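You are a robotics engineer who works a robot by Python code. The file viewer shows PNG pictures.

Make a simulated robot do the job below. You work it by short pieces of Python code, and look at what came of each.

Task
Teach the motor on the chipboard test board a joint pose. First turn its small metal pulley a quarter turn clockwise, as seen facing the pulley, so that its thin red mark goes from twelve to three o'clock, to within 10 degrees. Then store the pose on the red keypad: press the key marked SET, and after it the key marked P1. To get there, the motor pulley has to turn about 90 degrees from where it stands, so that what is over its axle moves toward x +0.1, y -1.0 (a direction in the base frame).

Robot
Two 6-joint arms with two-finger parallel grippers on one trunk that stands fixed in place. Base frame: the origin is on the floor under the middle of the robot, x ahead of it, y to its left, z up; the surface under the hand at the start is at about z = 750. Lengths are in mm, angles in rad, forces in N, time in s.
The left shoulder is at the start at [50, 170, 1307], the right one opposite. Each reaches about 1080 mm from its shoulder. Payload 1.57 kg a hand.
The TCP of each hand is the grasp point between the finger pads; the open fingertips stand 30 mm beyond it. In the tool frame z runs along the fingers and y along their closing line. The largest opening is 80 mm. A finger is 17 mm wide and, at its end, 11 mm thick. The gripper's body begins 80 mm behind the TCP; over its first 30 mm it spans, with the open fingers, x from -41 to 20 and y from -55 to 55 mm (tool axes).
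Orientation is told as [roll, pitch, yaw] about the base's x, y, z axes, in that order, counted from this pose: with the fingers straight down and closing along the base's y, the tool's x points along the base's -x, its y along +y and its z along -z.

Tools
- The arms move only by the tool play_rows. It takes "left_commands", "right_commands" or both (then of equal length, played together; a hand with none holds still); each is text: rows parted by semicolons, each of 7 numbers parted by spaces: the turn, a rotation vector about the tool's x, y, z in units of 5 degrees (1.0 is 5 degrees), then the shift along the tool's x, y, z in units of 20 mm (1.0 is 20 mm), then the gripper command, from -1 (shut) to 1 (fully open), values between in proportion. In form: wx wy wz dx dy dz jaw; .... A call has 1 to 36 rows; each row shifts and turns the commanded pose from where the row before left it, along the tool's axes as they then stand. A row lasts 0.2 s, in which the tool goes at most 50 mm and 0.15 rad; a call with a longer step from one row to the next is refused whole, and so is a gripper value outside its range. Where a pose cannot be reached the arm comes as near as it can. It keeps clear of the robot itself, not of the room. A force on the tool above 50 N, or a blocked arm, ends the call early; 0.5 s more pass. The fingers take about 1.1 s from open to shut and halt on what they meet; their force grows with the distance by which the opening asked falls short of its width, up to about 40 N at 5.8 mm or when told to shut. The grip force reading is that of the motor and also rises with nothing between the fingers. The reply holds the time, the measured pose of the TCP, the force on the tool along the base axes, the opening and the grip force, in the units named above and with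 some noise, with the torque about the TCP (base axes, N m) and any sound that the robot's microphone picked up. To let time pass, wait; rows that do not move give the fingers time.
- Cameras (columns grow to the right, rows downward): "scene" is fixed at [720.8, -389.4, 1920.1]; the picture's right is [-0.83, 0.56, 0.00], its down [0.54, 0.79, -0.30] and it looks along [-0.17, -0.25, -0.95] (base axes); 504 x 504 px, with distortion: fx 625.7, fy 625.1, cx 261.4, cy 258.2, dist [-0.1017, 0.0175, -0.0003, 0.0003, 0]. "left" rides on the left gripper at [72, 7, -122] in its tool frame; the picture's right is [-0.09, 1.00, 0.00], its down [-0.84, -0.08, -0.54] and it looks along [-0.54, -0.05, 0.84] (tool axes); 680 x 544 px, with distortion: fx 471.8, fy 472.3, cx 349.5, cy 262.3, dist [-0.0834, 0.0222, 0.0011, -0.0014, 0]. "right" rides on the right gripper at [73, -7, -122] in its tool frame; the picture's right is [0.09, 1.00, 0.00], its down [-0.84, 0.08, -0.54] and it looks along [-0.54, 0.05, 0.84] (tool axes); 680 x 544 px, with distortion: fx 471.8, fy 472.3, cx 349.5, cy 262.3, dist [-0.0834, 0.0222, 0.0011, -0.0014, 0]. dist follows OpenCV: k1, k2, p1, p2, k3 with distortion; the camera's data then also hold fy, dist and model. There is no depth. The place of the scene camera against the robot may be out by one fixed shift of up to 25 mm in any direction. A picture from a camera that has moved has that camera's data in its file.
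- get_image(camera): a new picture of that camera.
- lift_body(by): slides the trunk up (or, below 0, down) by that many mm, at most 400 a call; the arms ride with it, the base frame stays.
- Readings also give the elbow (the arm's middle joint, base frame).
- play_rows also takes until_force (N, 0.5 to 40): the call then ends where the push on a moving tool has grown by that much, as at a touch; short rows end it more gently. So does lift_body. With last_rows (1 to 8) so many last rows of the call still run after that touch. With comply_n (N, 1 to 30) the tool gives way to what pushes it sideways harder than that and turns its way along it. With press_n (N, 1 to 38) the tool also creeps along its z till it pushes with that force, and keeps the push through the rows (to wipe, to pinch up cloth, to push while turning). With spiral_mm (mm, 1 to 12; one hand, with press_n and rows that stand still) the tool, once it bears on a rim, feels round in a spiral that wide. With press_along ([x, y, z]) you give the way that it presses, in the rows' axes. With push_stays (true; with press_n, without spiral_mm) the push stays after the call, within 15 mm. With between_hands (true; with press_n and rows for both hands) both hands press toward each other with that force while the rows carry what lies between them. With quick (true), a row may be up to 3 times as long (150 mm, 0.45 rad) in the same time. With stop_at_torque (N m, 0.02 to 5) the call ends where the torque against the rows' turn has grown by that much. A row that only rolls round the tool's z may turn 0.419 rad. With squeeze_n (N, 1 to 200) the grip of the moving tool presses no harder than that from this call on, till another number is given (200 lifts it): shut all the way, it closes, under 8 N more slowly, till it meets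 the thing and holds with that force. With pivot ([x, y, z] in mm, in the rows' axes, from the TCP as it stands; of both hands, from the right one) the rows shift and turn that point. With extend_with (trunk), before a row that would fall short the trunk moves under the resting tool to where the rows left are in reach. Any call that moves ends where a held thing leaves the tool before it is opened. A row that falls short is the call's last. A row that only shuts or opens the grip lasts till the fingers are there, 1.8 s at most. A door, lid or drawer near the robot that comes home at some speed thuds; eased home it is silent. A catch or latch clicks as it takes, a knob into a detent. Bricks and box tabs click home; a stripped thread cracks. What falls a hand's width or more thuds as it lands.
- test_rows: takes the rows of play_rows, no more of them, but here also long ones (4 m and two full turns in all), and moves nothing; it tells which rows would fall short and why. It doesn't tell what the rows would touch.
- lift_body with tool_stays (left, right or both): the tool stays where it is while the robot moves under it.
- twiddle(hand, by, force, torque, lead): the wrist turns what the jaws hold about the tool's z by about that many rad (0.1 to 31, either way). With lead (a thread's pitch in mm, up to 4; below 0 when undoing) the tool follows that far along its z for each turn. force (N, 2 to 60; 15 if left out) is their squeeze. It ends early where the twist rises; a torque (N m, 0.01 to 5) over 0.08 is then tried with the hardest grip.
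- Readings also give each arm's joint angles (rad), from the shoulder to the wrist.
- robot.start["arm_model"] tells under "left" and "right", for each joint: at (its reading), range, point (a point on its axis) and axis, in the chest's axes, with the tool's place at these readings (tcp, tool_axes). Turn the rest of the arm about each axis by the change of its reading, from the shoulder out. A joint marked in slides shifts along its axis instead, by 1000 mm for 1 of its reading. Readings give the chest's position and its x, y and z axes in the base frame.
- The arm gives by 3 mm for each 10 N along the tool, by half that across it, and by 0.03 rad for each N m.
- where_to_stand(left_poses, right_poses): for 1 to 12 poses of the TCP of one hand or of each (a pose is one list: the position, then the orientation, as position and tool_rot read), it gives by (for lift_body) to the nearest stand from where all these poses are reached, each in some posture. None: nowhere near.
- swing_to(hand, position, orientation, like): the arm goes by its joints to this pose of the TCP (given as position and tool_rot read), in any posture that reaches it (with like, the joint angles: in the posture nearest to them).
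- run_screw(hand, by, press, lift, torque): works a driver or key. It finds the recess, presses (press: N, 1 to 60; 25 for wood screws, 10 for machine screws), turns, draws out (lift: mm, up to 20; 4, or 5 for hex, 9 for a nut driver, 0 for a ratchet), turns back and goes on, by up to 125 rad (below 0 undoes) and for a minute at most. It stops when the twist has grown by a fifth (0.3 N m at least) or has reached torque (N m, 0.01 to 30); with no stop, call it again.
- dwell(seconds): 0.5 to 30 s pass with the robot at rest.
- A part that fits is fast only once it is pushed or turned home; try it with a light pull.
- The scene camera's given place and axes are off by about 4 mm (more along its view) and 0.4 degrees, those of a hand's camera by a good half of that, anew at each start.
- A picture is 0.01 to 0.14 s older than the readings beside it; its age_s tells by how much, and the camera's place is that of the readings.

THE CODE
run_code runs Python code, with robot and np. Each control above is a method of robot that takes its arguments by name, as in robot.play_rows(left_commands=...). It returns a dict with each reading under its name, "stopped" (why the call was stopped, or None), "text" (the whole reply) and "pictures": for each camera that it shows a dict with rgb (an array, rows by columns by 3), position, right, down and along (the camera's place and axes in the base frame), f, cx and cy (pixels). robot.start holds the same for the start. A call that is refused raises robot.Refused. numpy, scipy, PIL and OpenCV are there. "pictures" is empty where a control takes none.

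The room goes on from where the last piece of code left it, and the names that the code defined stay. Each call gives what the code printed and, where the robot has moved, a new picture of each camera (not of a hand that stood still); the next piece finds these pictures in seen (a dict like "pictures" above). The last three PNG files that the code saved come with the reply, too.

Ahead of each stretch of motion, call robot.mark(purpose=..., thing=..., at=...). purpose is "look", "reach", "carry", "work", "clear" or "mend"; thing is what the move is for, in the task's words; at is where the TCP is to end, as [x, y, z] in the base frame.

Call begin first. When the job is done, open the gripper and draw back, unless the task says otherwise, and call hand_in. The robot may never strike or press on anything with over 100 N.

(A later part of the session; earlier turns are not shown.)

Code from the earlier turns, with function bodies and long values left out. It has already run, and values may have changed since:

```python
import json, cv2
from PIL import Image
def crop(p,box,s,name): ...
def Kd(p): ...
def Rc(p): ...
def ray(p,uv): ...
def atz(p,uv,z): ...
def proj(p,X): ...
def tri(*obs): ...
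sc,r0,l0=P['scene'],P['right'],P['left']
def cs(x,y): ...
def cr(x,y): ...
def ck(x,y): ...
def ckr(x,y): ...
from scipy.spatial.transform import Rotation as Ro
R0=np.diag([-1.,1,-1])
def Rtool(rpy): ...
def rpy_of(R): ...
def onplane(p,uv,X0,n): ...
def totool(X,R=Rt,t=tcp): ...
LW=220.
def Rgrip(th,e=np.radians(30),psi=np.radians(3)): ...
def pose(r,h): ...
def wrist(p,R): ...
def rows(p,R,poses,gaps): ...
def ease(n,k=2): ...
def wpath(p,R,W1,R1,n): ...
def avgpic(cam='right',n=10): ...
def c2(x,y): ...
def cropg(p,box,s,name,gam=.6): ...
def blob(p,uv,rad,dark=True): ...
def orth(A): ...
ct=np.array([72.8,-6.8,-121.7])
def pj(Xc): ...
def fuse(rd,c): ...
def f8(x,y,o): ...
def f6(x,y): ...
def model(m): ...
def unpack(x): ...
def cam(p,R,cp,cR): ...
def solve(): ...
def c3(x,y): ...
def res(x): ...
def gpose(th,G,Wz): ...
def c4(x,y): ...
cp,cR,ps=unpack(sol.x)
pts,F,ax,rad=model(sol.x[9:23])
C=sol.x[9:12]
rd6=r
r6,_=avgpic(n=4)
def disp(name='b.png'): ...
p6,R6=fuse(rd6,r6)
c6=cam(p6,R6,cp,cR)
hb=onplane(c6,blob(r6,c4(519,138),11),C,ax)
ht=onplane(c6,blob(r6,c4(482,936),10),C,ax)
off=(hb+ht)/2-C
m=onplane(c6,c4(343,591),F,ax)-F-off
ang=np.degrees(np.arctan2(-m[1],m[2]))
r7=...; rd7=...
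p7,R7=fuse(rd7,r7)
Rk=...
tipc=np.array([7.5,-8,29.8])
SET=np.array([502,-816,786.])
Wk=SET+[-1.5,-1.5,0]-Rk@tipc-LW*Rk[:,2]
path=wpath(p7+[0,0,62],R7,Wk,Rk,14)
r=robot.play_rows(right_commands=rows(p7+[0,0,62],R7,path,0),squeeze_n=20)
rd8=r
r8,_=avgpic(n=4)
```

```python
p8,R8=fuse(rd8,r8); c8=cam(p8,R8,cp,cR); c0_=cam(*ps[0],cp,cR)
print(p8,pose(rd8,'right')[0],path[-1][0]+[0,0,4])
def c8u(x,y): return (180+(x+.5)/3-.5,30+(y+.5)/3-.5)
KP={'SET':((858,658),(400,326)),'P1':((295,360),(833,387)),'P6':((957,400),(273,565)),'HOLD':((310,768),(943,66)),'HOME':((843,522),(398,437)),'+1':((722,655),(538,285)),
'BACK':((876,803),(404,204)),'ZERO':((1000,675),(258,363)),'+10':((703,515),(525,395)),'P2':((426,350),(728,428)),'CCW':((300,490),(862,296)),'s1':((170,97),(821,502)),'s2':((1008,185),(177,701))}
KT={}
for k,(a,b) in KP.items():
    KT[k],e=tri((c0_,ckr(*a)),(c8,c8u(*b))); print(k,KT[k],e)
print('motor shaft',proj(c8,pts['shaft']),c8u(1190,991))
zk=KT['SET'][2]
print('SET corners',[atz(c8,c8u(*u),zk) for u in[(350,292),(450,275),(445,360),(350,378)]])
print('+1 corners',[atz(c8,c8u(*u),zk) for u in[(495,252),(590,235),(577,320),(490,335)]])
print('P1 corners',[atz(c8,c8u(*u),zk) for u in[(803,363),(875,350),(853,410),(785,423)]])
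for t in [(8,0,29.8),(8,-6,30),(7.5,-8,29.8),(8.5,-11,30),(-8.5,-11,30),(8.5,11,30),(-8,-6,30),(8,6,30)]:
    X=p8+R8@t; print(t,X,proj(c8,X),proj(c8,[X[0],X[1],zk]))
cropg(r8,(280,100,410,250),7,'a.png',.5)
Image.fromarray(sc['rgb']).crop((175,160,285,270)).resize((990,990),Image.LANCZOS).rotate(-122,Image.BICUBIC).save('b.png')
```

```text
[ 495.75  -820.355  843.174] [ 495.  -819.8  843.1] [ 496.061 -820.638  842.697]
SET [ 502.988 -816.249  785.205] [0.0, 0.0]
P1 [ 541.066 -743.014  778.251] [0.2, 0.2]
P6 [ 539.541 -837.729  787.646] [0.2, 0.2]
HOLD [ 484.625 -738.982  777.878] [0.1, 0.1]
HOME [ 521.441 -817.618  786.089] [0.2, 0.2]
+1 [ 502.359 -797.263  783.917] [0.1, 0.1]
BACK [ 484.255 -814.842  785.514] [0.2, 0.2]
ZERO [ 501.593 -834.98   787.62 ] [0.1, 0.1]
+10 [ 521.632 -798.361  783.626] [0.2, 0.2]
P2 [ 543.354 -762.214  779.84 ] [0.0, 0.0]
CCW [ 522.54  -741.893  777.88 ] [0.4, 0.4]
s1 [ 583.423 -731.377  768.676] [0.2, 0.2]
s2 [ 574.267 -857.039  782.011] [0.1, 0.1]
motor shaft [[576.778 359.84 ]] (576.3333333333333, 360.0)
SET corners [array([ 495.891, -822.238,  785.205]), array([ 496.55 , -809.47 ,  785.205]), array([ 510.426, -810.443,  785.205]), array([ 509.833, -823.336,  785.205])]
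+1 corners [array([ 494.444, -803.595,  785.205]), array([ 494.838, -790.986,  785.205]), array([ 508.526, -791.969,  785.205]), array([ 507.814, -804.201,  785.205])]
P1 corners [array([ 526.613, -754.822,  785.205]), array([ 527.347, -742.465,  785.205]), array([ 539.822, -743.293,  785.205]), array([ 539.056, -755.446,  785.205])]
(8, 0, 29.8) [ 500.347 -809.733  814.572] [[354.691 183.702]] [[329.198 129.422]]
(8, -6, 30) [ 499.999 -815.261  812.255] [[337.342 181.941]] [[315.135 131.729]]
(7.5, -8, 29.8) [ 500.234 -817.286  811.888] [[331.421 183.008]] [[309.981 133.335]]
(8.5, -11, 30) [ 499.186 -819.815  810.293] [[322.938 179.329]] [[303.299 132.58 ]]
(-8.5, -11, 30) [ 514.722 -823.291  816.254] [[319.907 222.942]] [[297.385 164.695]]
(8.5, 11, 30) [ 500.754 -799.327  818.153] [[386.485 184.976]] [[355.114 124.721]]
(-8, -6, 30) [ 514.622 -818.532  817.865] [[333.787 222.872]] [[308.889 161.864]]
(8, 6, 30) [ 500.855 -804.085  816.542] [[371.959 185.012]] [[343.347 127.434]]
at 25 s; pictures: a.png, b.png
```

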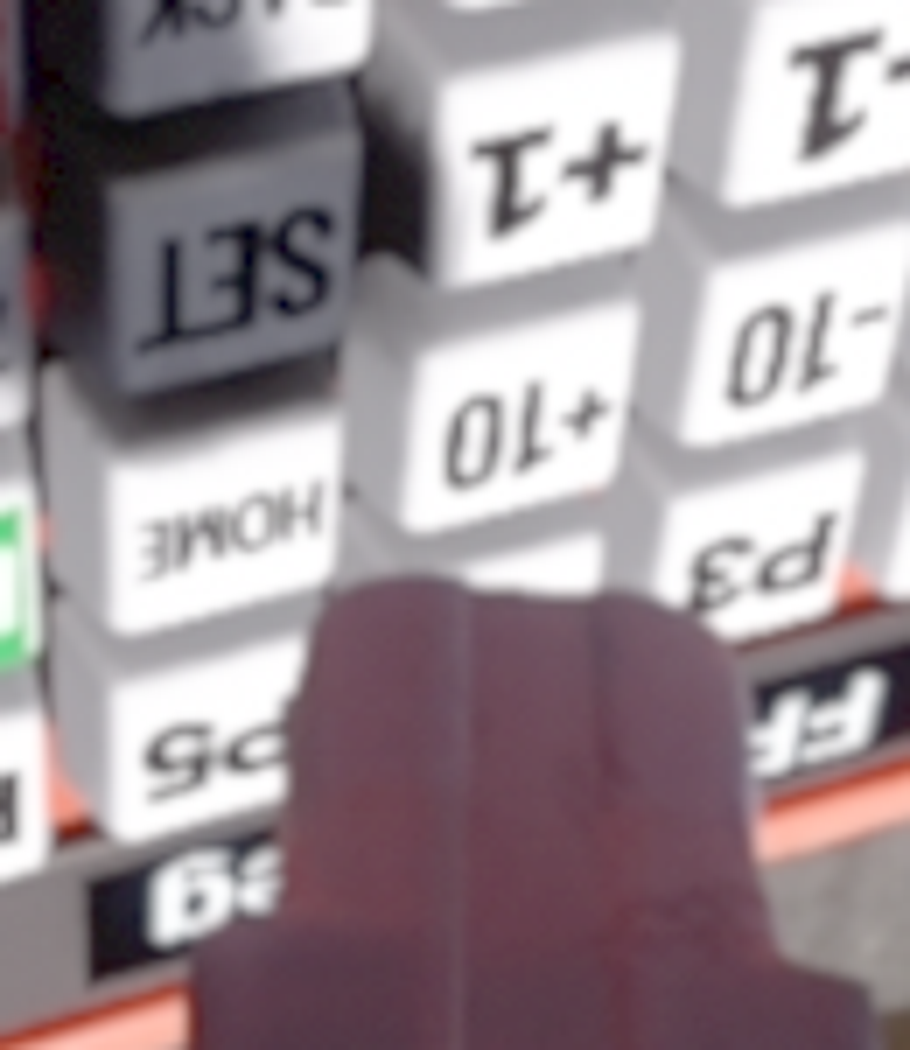

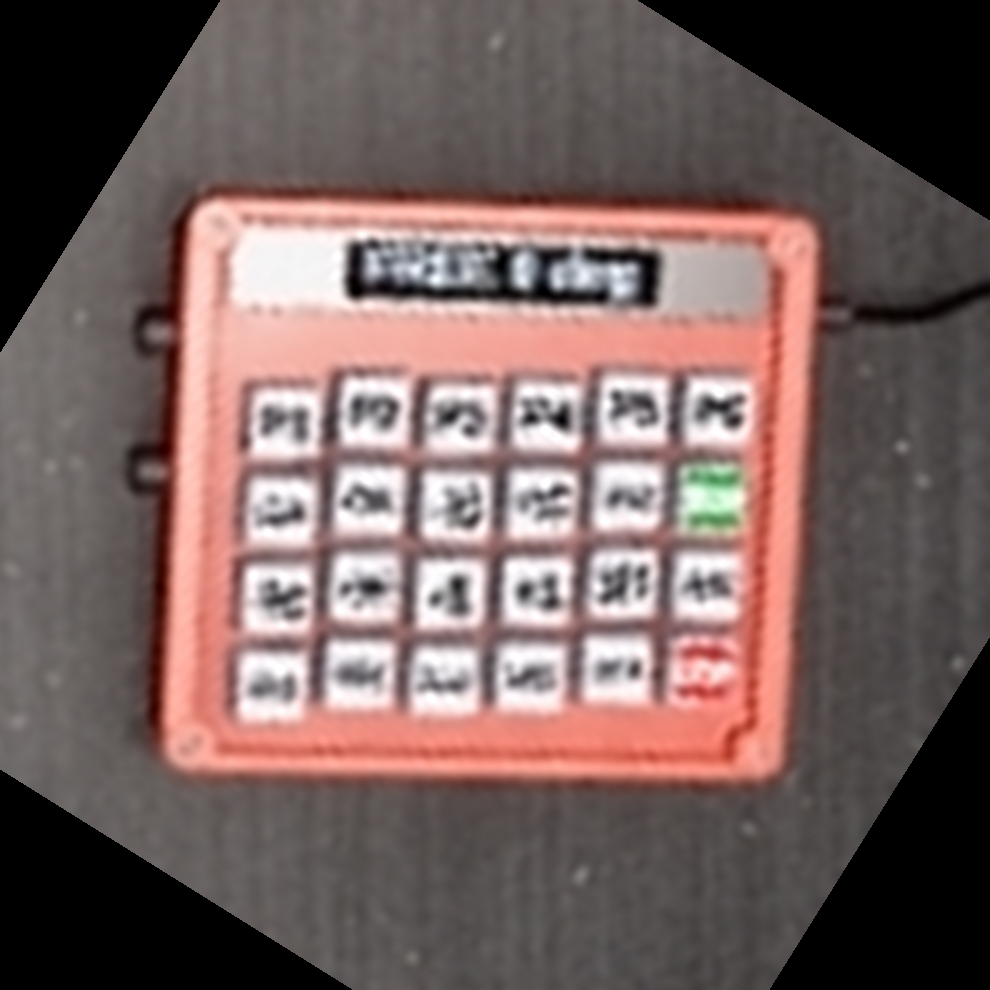

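```python
robot.mark(purpose="work",thing="key marked SET",at=[float(v) for v in (p8-[0,0,31.5]).round(1)])
ra=robot.lift_body(by=-31.5,until_force=4)
ka=robot.get_image(camera='right')['pictures']['right']
robot.mark(purpose="clear",thing="key marked SET",at=[float(v) for v in (p8-[0,0,17]).round(1)])
r=robot.lift_body(by=14); rd9=r
print(ra['text']); print(r['text'])
r9,_=avgpic(n=4); cropg(ka,(220,90,480,300),5,'a.png',.55); disp()
```

```text
time_s: 27.9
left_position: [661.7, 40.3, 787.1]
left_tool_rot: [0.002, 0.003, 0.0]
left_contact_force: [-0.3, 0.5, -1.2]
left_wrist_torque: [0.0, -0.04, 0.05]
left_finger_gap: 80.2
left_grasp_force: 0.0
left_joint angles: [-0.208, 0.0, 0.105, 0.122, 0.0, -1.571, 0.208]
left_elbow: [565.3, 57.5, 1007.9]
right_position: [495.1, -819.8, 815.6]
right_tool_rot: [0.391, -0.361, -0.22]
right_contact_force: [-0.1, -0.4, 1.7]
right_wrist_torque: [-0.05, 0.01, -0.03]
right_finger_gap: 0.0
right_grasp_force: 30.9
right_joint angles: [1.108, 0.0, 0.199, 0.199, 0.52, -1.662, -0.937]
right_elbow: [361.9, -797.2, 1007.0]
trunk travel left (down, up): [-512.0, 458.0]
chest position: [-0.0, -1.5, 1006.6]
chest axes: [[1.0, 0.0, -0.0002], [0.0, 1.0, 0.0011], [0.0002, -0.0011, 1.0]]
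heard: click
stopped: the force on the tool changed by as much as was asked; the commanded pose is now the measured one
time_s: 28.8
left_position: [662.0, 39.7, 801.1]
left_tool_rot: [0.002, 0.003, 0.0]
left_contact_force: [-0.4, 0.4, 0.6]
left_wrist_torque: [-0.02, 0.02, 0.02]
left_finger_gap: 80.2
left_grasp_force: 0.0
left_joint angles: [-0.209, 0.0, 0.105, 0.122, 0.0, -1.571, 0.209]
left_elbow: [564.4, 60.6, 1021.8]
right_position: [494.6, -819.9, 829.1]
right_tool_rot: [0.397, -0.359, -0.221]
right_contact_force: [0.2, 0.1, -1.0]
right_wrist_torque: [0.01, 0.03, -0.01]
right_finger_gap: 0.0
right_grasp_force: 30.9
right_joint angles: [1.108, 0.0, 0.199, 0.199, 0.52, -1.663, -0.937]
right_elbow: [360.5, -798.1, 1020.1]
trunk travel left (down, up): [-526.0, 444.0]
chest position: [0.3, -0.4, 1021.0]
chest axes: [[1.0, 0.0, -0.0003], [0.0, 1.0, 0.0012], [0.0003, -0.0012, 1.0]]
sd [0. 0. 0.] [0. 0. 0.]
sd [0. 0. 0.] [0. 0. 0.]
at 29 s; pictures: scene, right, left, a.png, b.png
```

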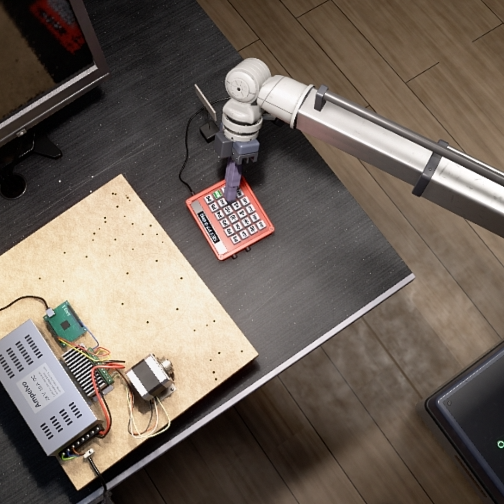

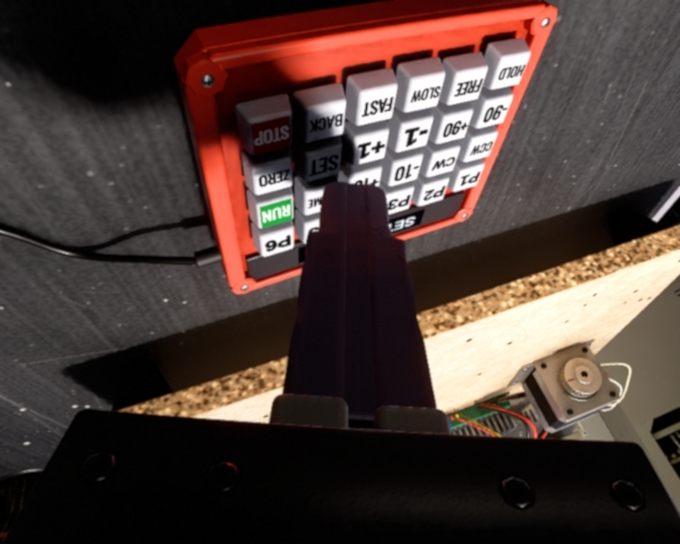

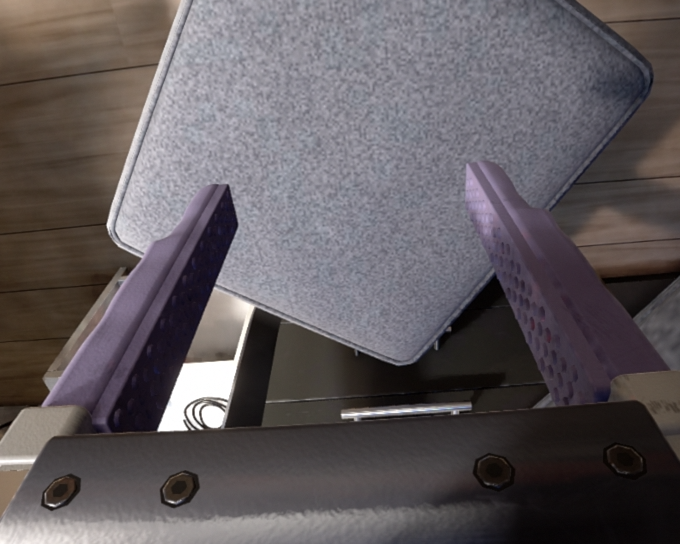

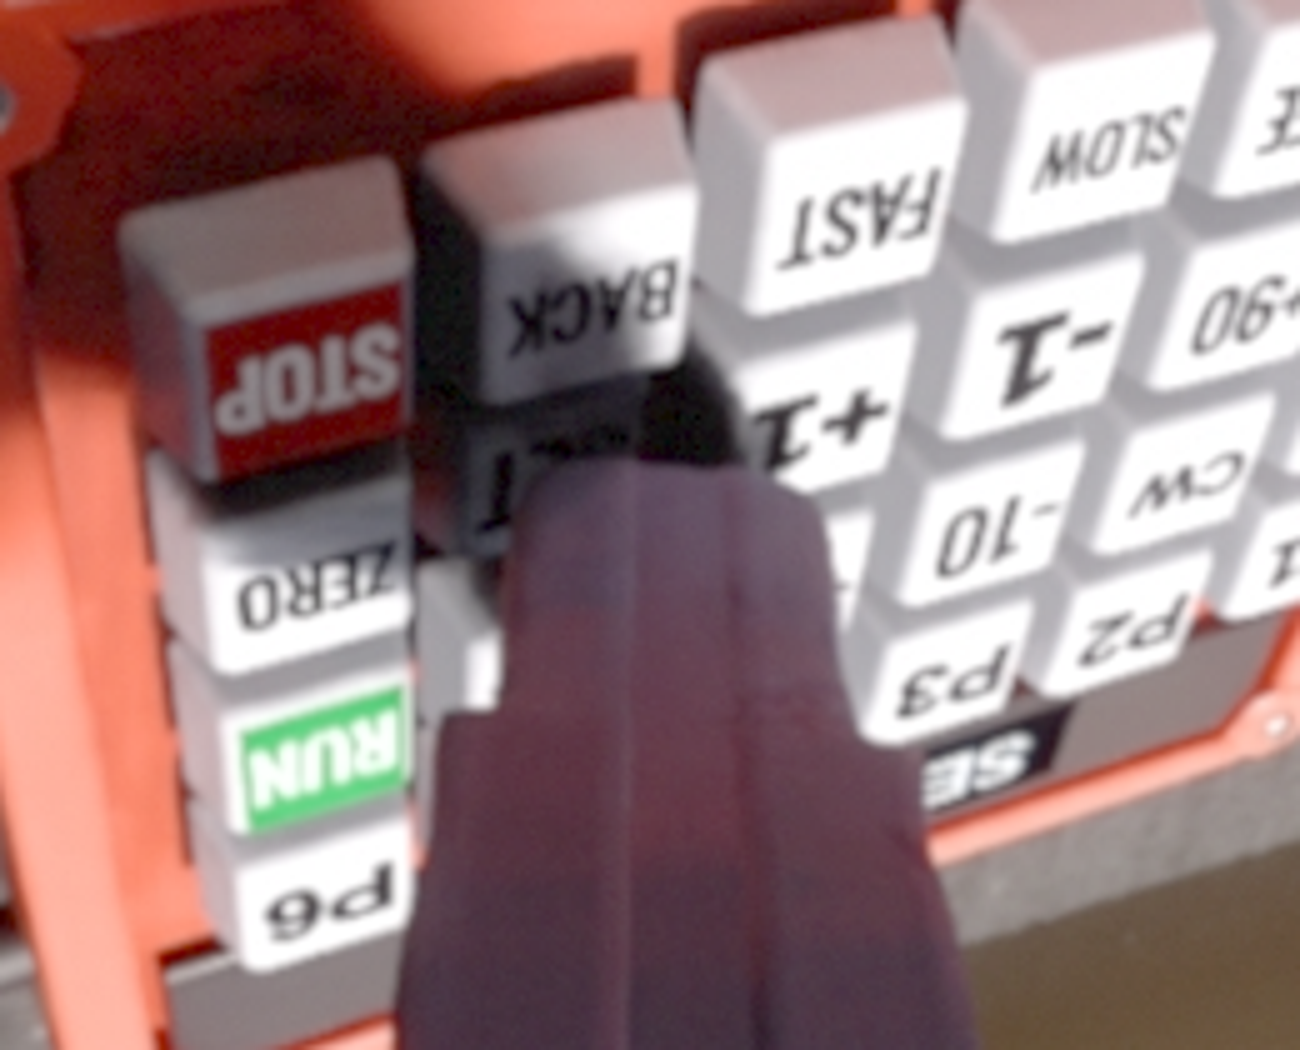

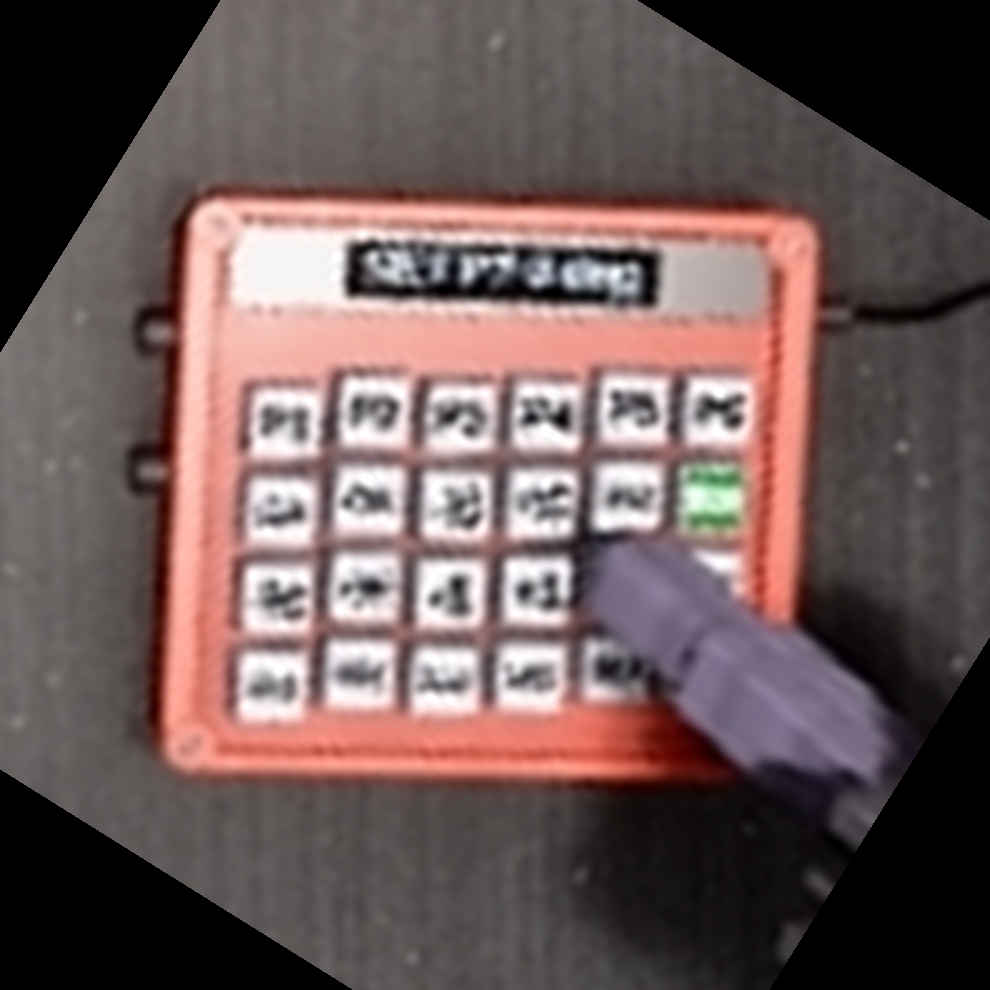

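```python
p9,R9=fuse(rd9,r9); c9=cam(p9,R9,cp,cR)
print(p9,tri((c0_,ckr(295,360)),(c9,(470,180))),tri((c0_,ckr(858,658)),(c9,(323,166))))
dl=KT['P1']-KT['SET']+[1,1,0]; dl[2]=0
mv=[(p9+dl*s,R9) for s in ease(5,1)]
robot.mark(purpose="reach",thing="key marked P1",at=[float(v) for v in mv[-1][0].round(1)])
r=robot.play_rows(right_commands=rows(p9,R9,mv,0)); print(r['text']); rd10=r
r10,_=avgpic(n=4); cropg(r10,(220,60,480,270),5,'a.png',.55); disp()
p10,R10=fuse(rd10,r10); c10=cam(p10,R10,cp,cR); print('P1 px',proj(c10,KT['P1']))
for t in [(8,-6,30),(8.5,-11,30)]:
    X=p10+R10@t; print(t,X,proj(c10,[X[0],X[1],KT['P1'][2]]))
```

```text
[ 494.722 -820.225  829.479] (array([ 540.87 , -742.731,  778.963]), [0.2, 0.2]) (array([ 503.06 , -816.197,  785.61 ]), [0.2, 0.2])
time_s: 30.3
left_position: [662.0, 39.8, 801.0]
left_tool_rot: [0.002, 0.003, 0.0]
left_contact_force: [0.3, 0.3, 0.3]
left_wrist_torque: [-0.01, 0.01, 0.03]
left_finger_gap: 80.2
left_grasp_force: 0.0
left_joint angles: [-0.209, 0.0, 0.105, 0.122, 0.0, -1.571, 0.209]
left_elbow: [564.4, 60.6, 1021.8]
right_position: [532.7, -744.5, 828.7]
right_tool_rot: [0.397, -0.361, -0.221]
right_contact_force: [-0.2, 0.2, -0.5]
right_wrist_torque: [0.01, 0.03, -0.02]
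right_finger_gap: 0.0
right_grasp_force: 30.8
right_joint angles: [1.019, 0.0, 0.176, 0.176, 0.525, -1.618, -0.859]
right_elbow: [389.5, -722.8, 1020.9]
right joints allow a turn about the tool's z of: [3.84, -2.094]
trunk travel left (down, up): [-526.0, 444.0]
chest position: [0.3, -0.3, 1021.0]
chest axes: [[1.0, 0.0, -0.0003], [0.0, 1.0, 0.0011], [0.0003, -0.0011, 1.0]]
sd [0. 0. 0.] [0. 0. 0.]
sd [0. 0. 0.] [0. 0. 0.]
P1 px [[311.341 153.934]]
(8, -6, 30) [ 537.069 -739.396  798.338] [[320.275 143.761]]
(8.5, -11, 30) [ 536.267 -743.944  796.357] [[308.249 144.773]]
at 30 s; pictures: scene, right, a.png, b.png
```

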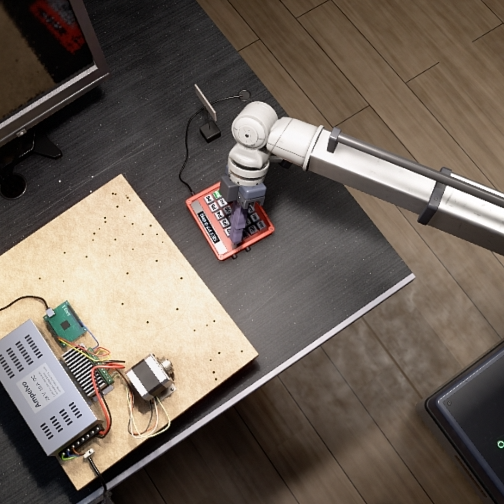

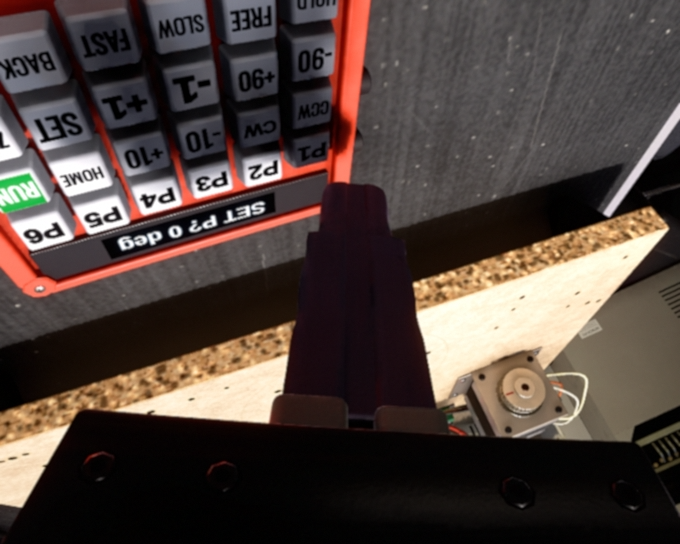

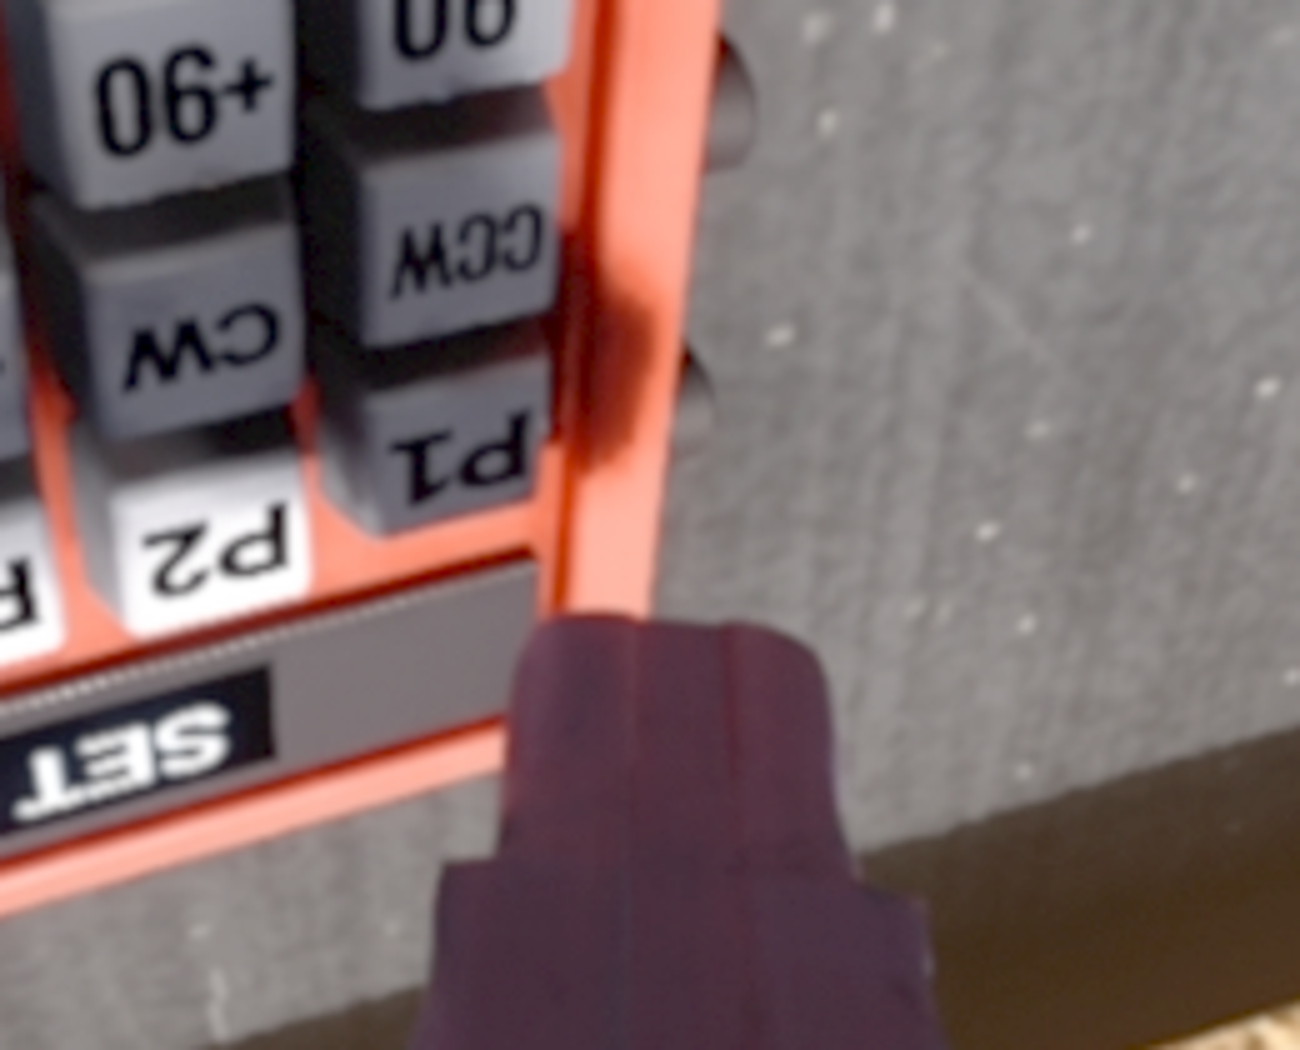

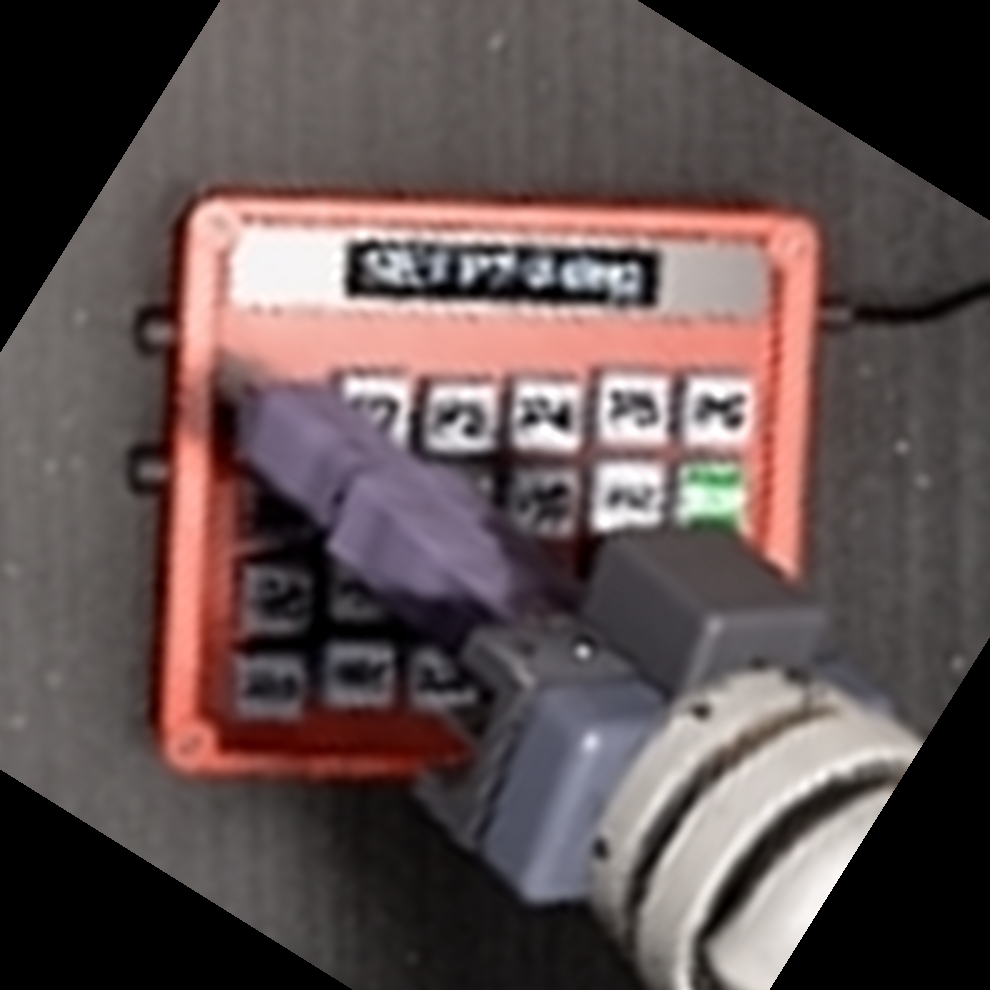

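```python
robot.mark(purpose="work",thing="key marked P1",at=[float(v) for v in (p10-[0,0,22]).round(1)])
rb=robot.lift_body(by=-24,until_force=4)
kb=robot.get_image(camera='right')['pictures']['right']
robot.mark(purpose="clear",thing="key marked P1",at=[float(v) for v in (p10+[0,0,80]).round(1)])
r=robot.lift_body(by=100 if 'click' in rb['text'] else 14); rd11=r
print(rb['text']); print(r['text'])
r11,_=avgpic(n=4)
Image.fromarray(kb['rgb']).crop((0,30,440,370)).resize((1320,1020),Image.BICUBIC).rotate(180).save('a.png'); disp()
```

```text
time_s: 32.7
left_position: [662.5, 39.5, 778.2]
left_tool_rot: [0.002, 0.003, 0.0]
left_contact_force: [-0.1, -0.4, -0.7]
left_wrist_torque: [-0.01, -0.03, 0.01]
left_finger_gap: 80.2
left_grasp_force: 0.1
left_joint angles: [-0.209, 0.0, 0.105, 0.122, 0.0, -1.571, 0.209]
left_elbow: [563.8, 60.2, 998.5]
right_position: [533.1, -745.5, 807.7]
right_tool_rot: [0.398, -0.361, -0.221]
right_contact_force: [-1.8, 1.5, 1.7]
right_wrist_torque: [0.05, -0.03, -0.03]
right_finger_gap: 0.0
right_grasp_force: 31.2
right_joint angles: [1.019, 0.0, 0.176, 0.176, 0.527, -1.62, -0.86]
right_elbow: [388.6, -725.6, 999.8]
trunk travel left (down, up): [-503.0, 467.0]
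chest position: [-0.5, -1.8, 997.8]
chest axes: [[1.0, 0.0, -0.0002], [0.0, 1.0, 0.0008], [0.0002, -0.0008, 1.0]]
heard: click
stopped: the force on the tool changed by as much as was asked; the commanded pose is now the measured one
time_s: 34.4
left_position: [662.0, 39.6, 875.9]
left_tool_rot: [0.002, 0.003, 0.0]
left_contact_force: [-0.3, -0.3, 0.3]
left_wrist_torque: [0.01, 0.03, 0.01]
left_finger_gap: 80.2
left_grasp_force: 0.1
left_joint angles: [-0.208, 0.0, 0.105, 0.122, 0.0, -1.571, 0.208]
left_elbow: [566.3, 61.2, 1099.7]
right_position: [532.1, -746.2, 905.8]
right_tool_rot: [0.393, -0.36, -0.222]
right_contact_force: [0.0, -0.2, 0.7]
right_wrist_torque: [-0.01, -0.02, 0.01]
right_finger_gap: 0.0
right_grasp_force: 31.1
right_joint angles: [1.019, 0.0, 0.176, 0.176, 0.524, -1.618, -0.859]
right_elbow: [393.6, -726.9, 1098.7]
trunk travel left (down, up): [-603.0, 367.0]
chest position: [-0.2, -3.0, 1097.3]
chest axes: [[1.0, 0.0, -0.0004], [0.0, 1.0, 0.0011], [0.0004, -0.0011, 1.0]]
sd [0. 0. 0.] [0. 0. 0.]
sd [0. 0. 0.] [0. 0. 0.]
at 34 s; pictures: scene, right, left, a.png, b.png
```

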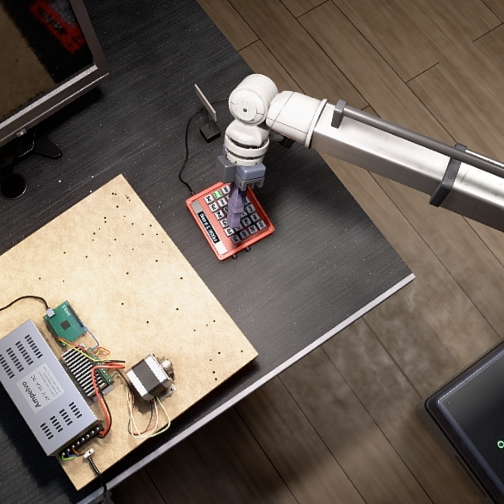

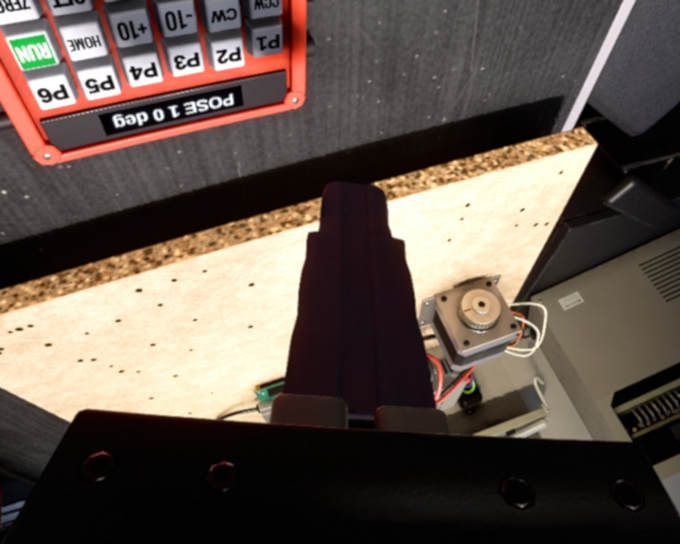

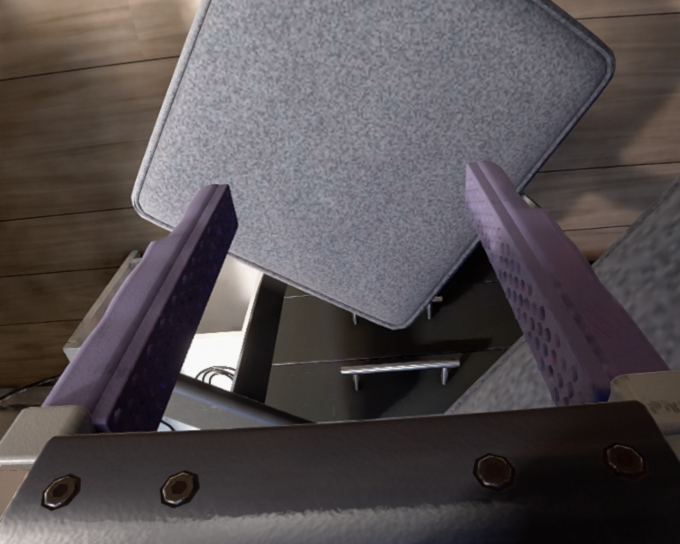

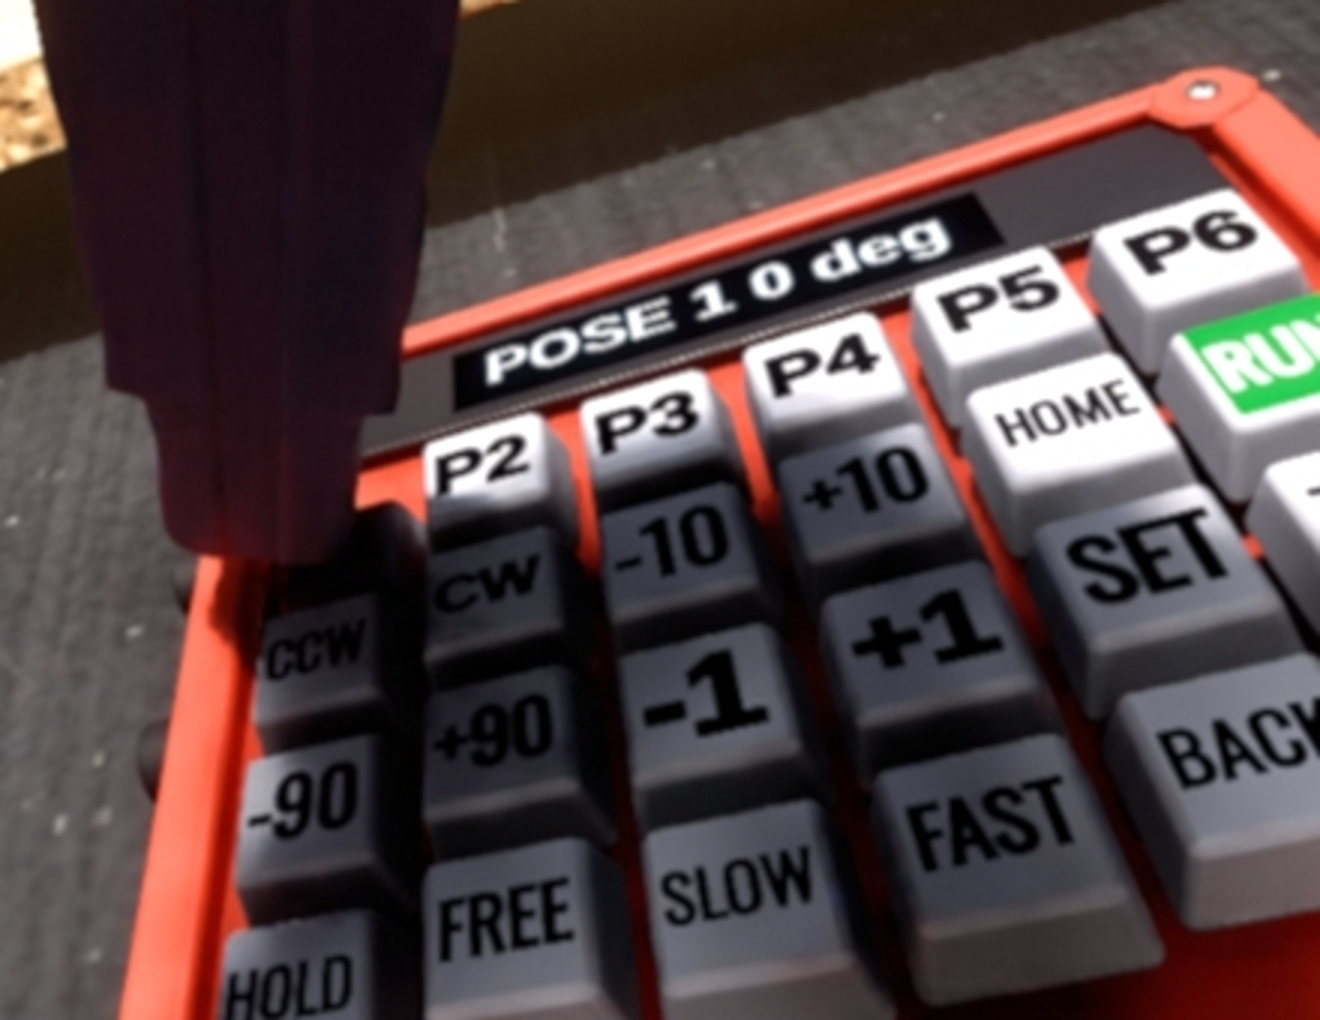

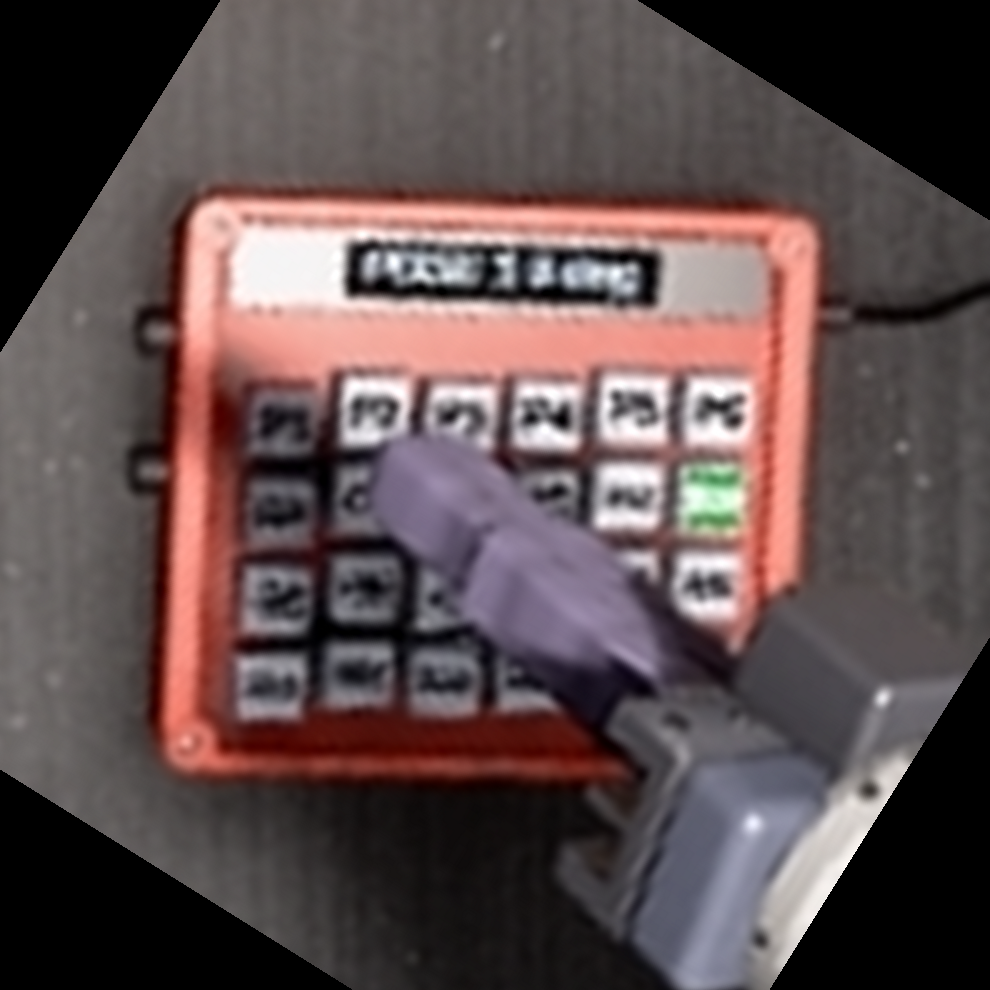

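```python
p11,R11=fuse(rd11,r11)
mv=[(p11+np.array([-35,45,0])*s,R11) for s in ease(6,1)]
robot.mark(purpose="clear",thing="red keypad",at=[float(v) for v in mv[-1][0].round(1)])
r=robot.play_rows(right_commands=rows(p11,R11,mv,80)); print(r['right_position'],r['right_finger_gap'],r['stopped'])
r12,_=avgpic(n=6); c12=cam(*fuse(r,r12),cp,cR)
# face-on view of the pulley face: right = -y, up = +z
side=np.cross(ax,[0,0,1]); n=700; u=(np.arange(n)-n/2+.5)*.1
X=F+u[None,:,None]*side-u[:,None,None]*np.array([0,0,1.])
sh=proj(c12,pts['shaft'])[0]; o=blob(r12,sh,4.5)-sh; print('shift px',o)
uv=(proj(c12,X.reshape(-1,3))+o).reshape(n,n,2).astype(np.float32)
im=cv2.remap(r12['rgb'],uv[...,0],uv[...,1],cv2.INTER_CUBIC); Image.fromarray(im).save('a.png')
a=np.radians(np.arange(0,360,.5)); f=im.astype(float)
sc_=np.mean([(f[...,0]/f[...,1].clip(1))[(n/2-rr_*10*np.cos(a)).astype(int),(n/2+rr_*10*np.sin(a)).astype(int)] for rr_ in(11,12,13,14)],0)
print('mark, deg clockwise from twelve',np.degrees(a[sc_.argmax()]))
```

```text
[498.2, -700.4, 906.6] 79.9 None
sd [0. 0. 0.] [0. 0. 0.]
shift px [ 0.489 -0.261]
mark, deg clockwise from twelve 91.0
at 36 s; pictures: scene, right, a.png
```

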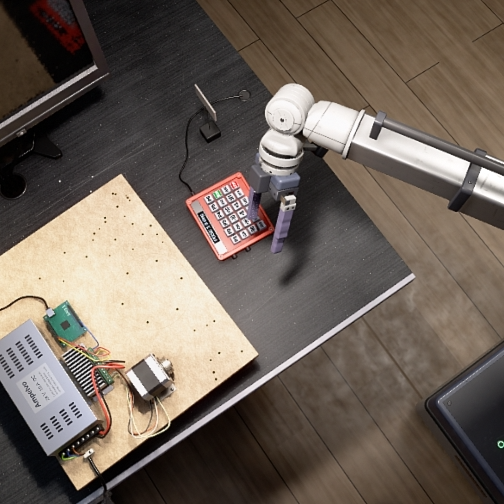

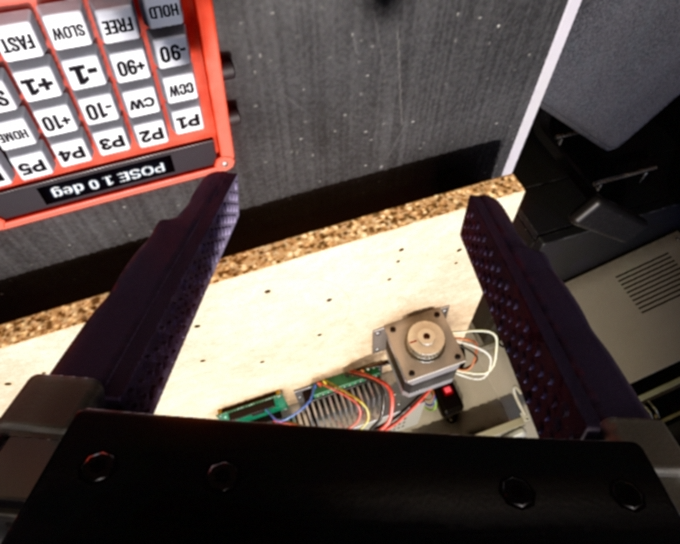

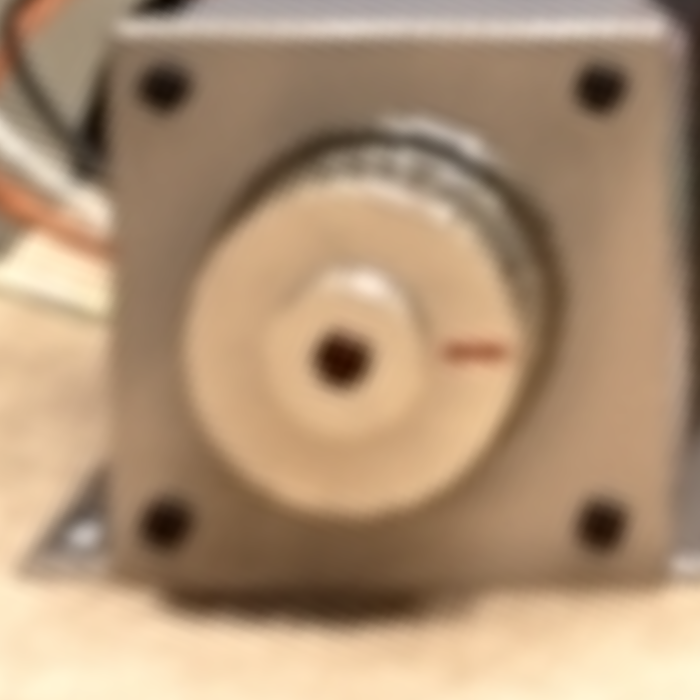

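Request:
hand_in()

```text
Handed in.
```

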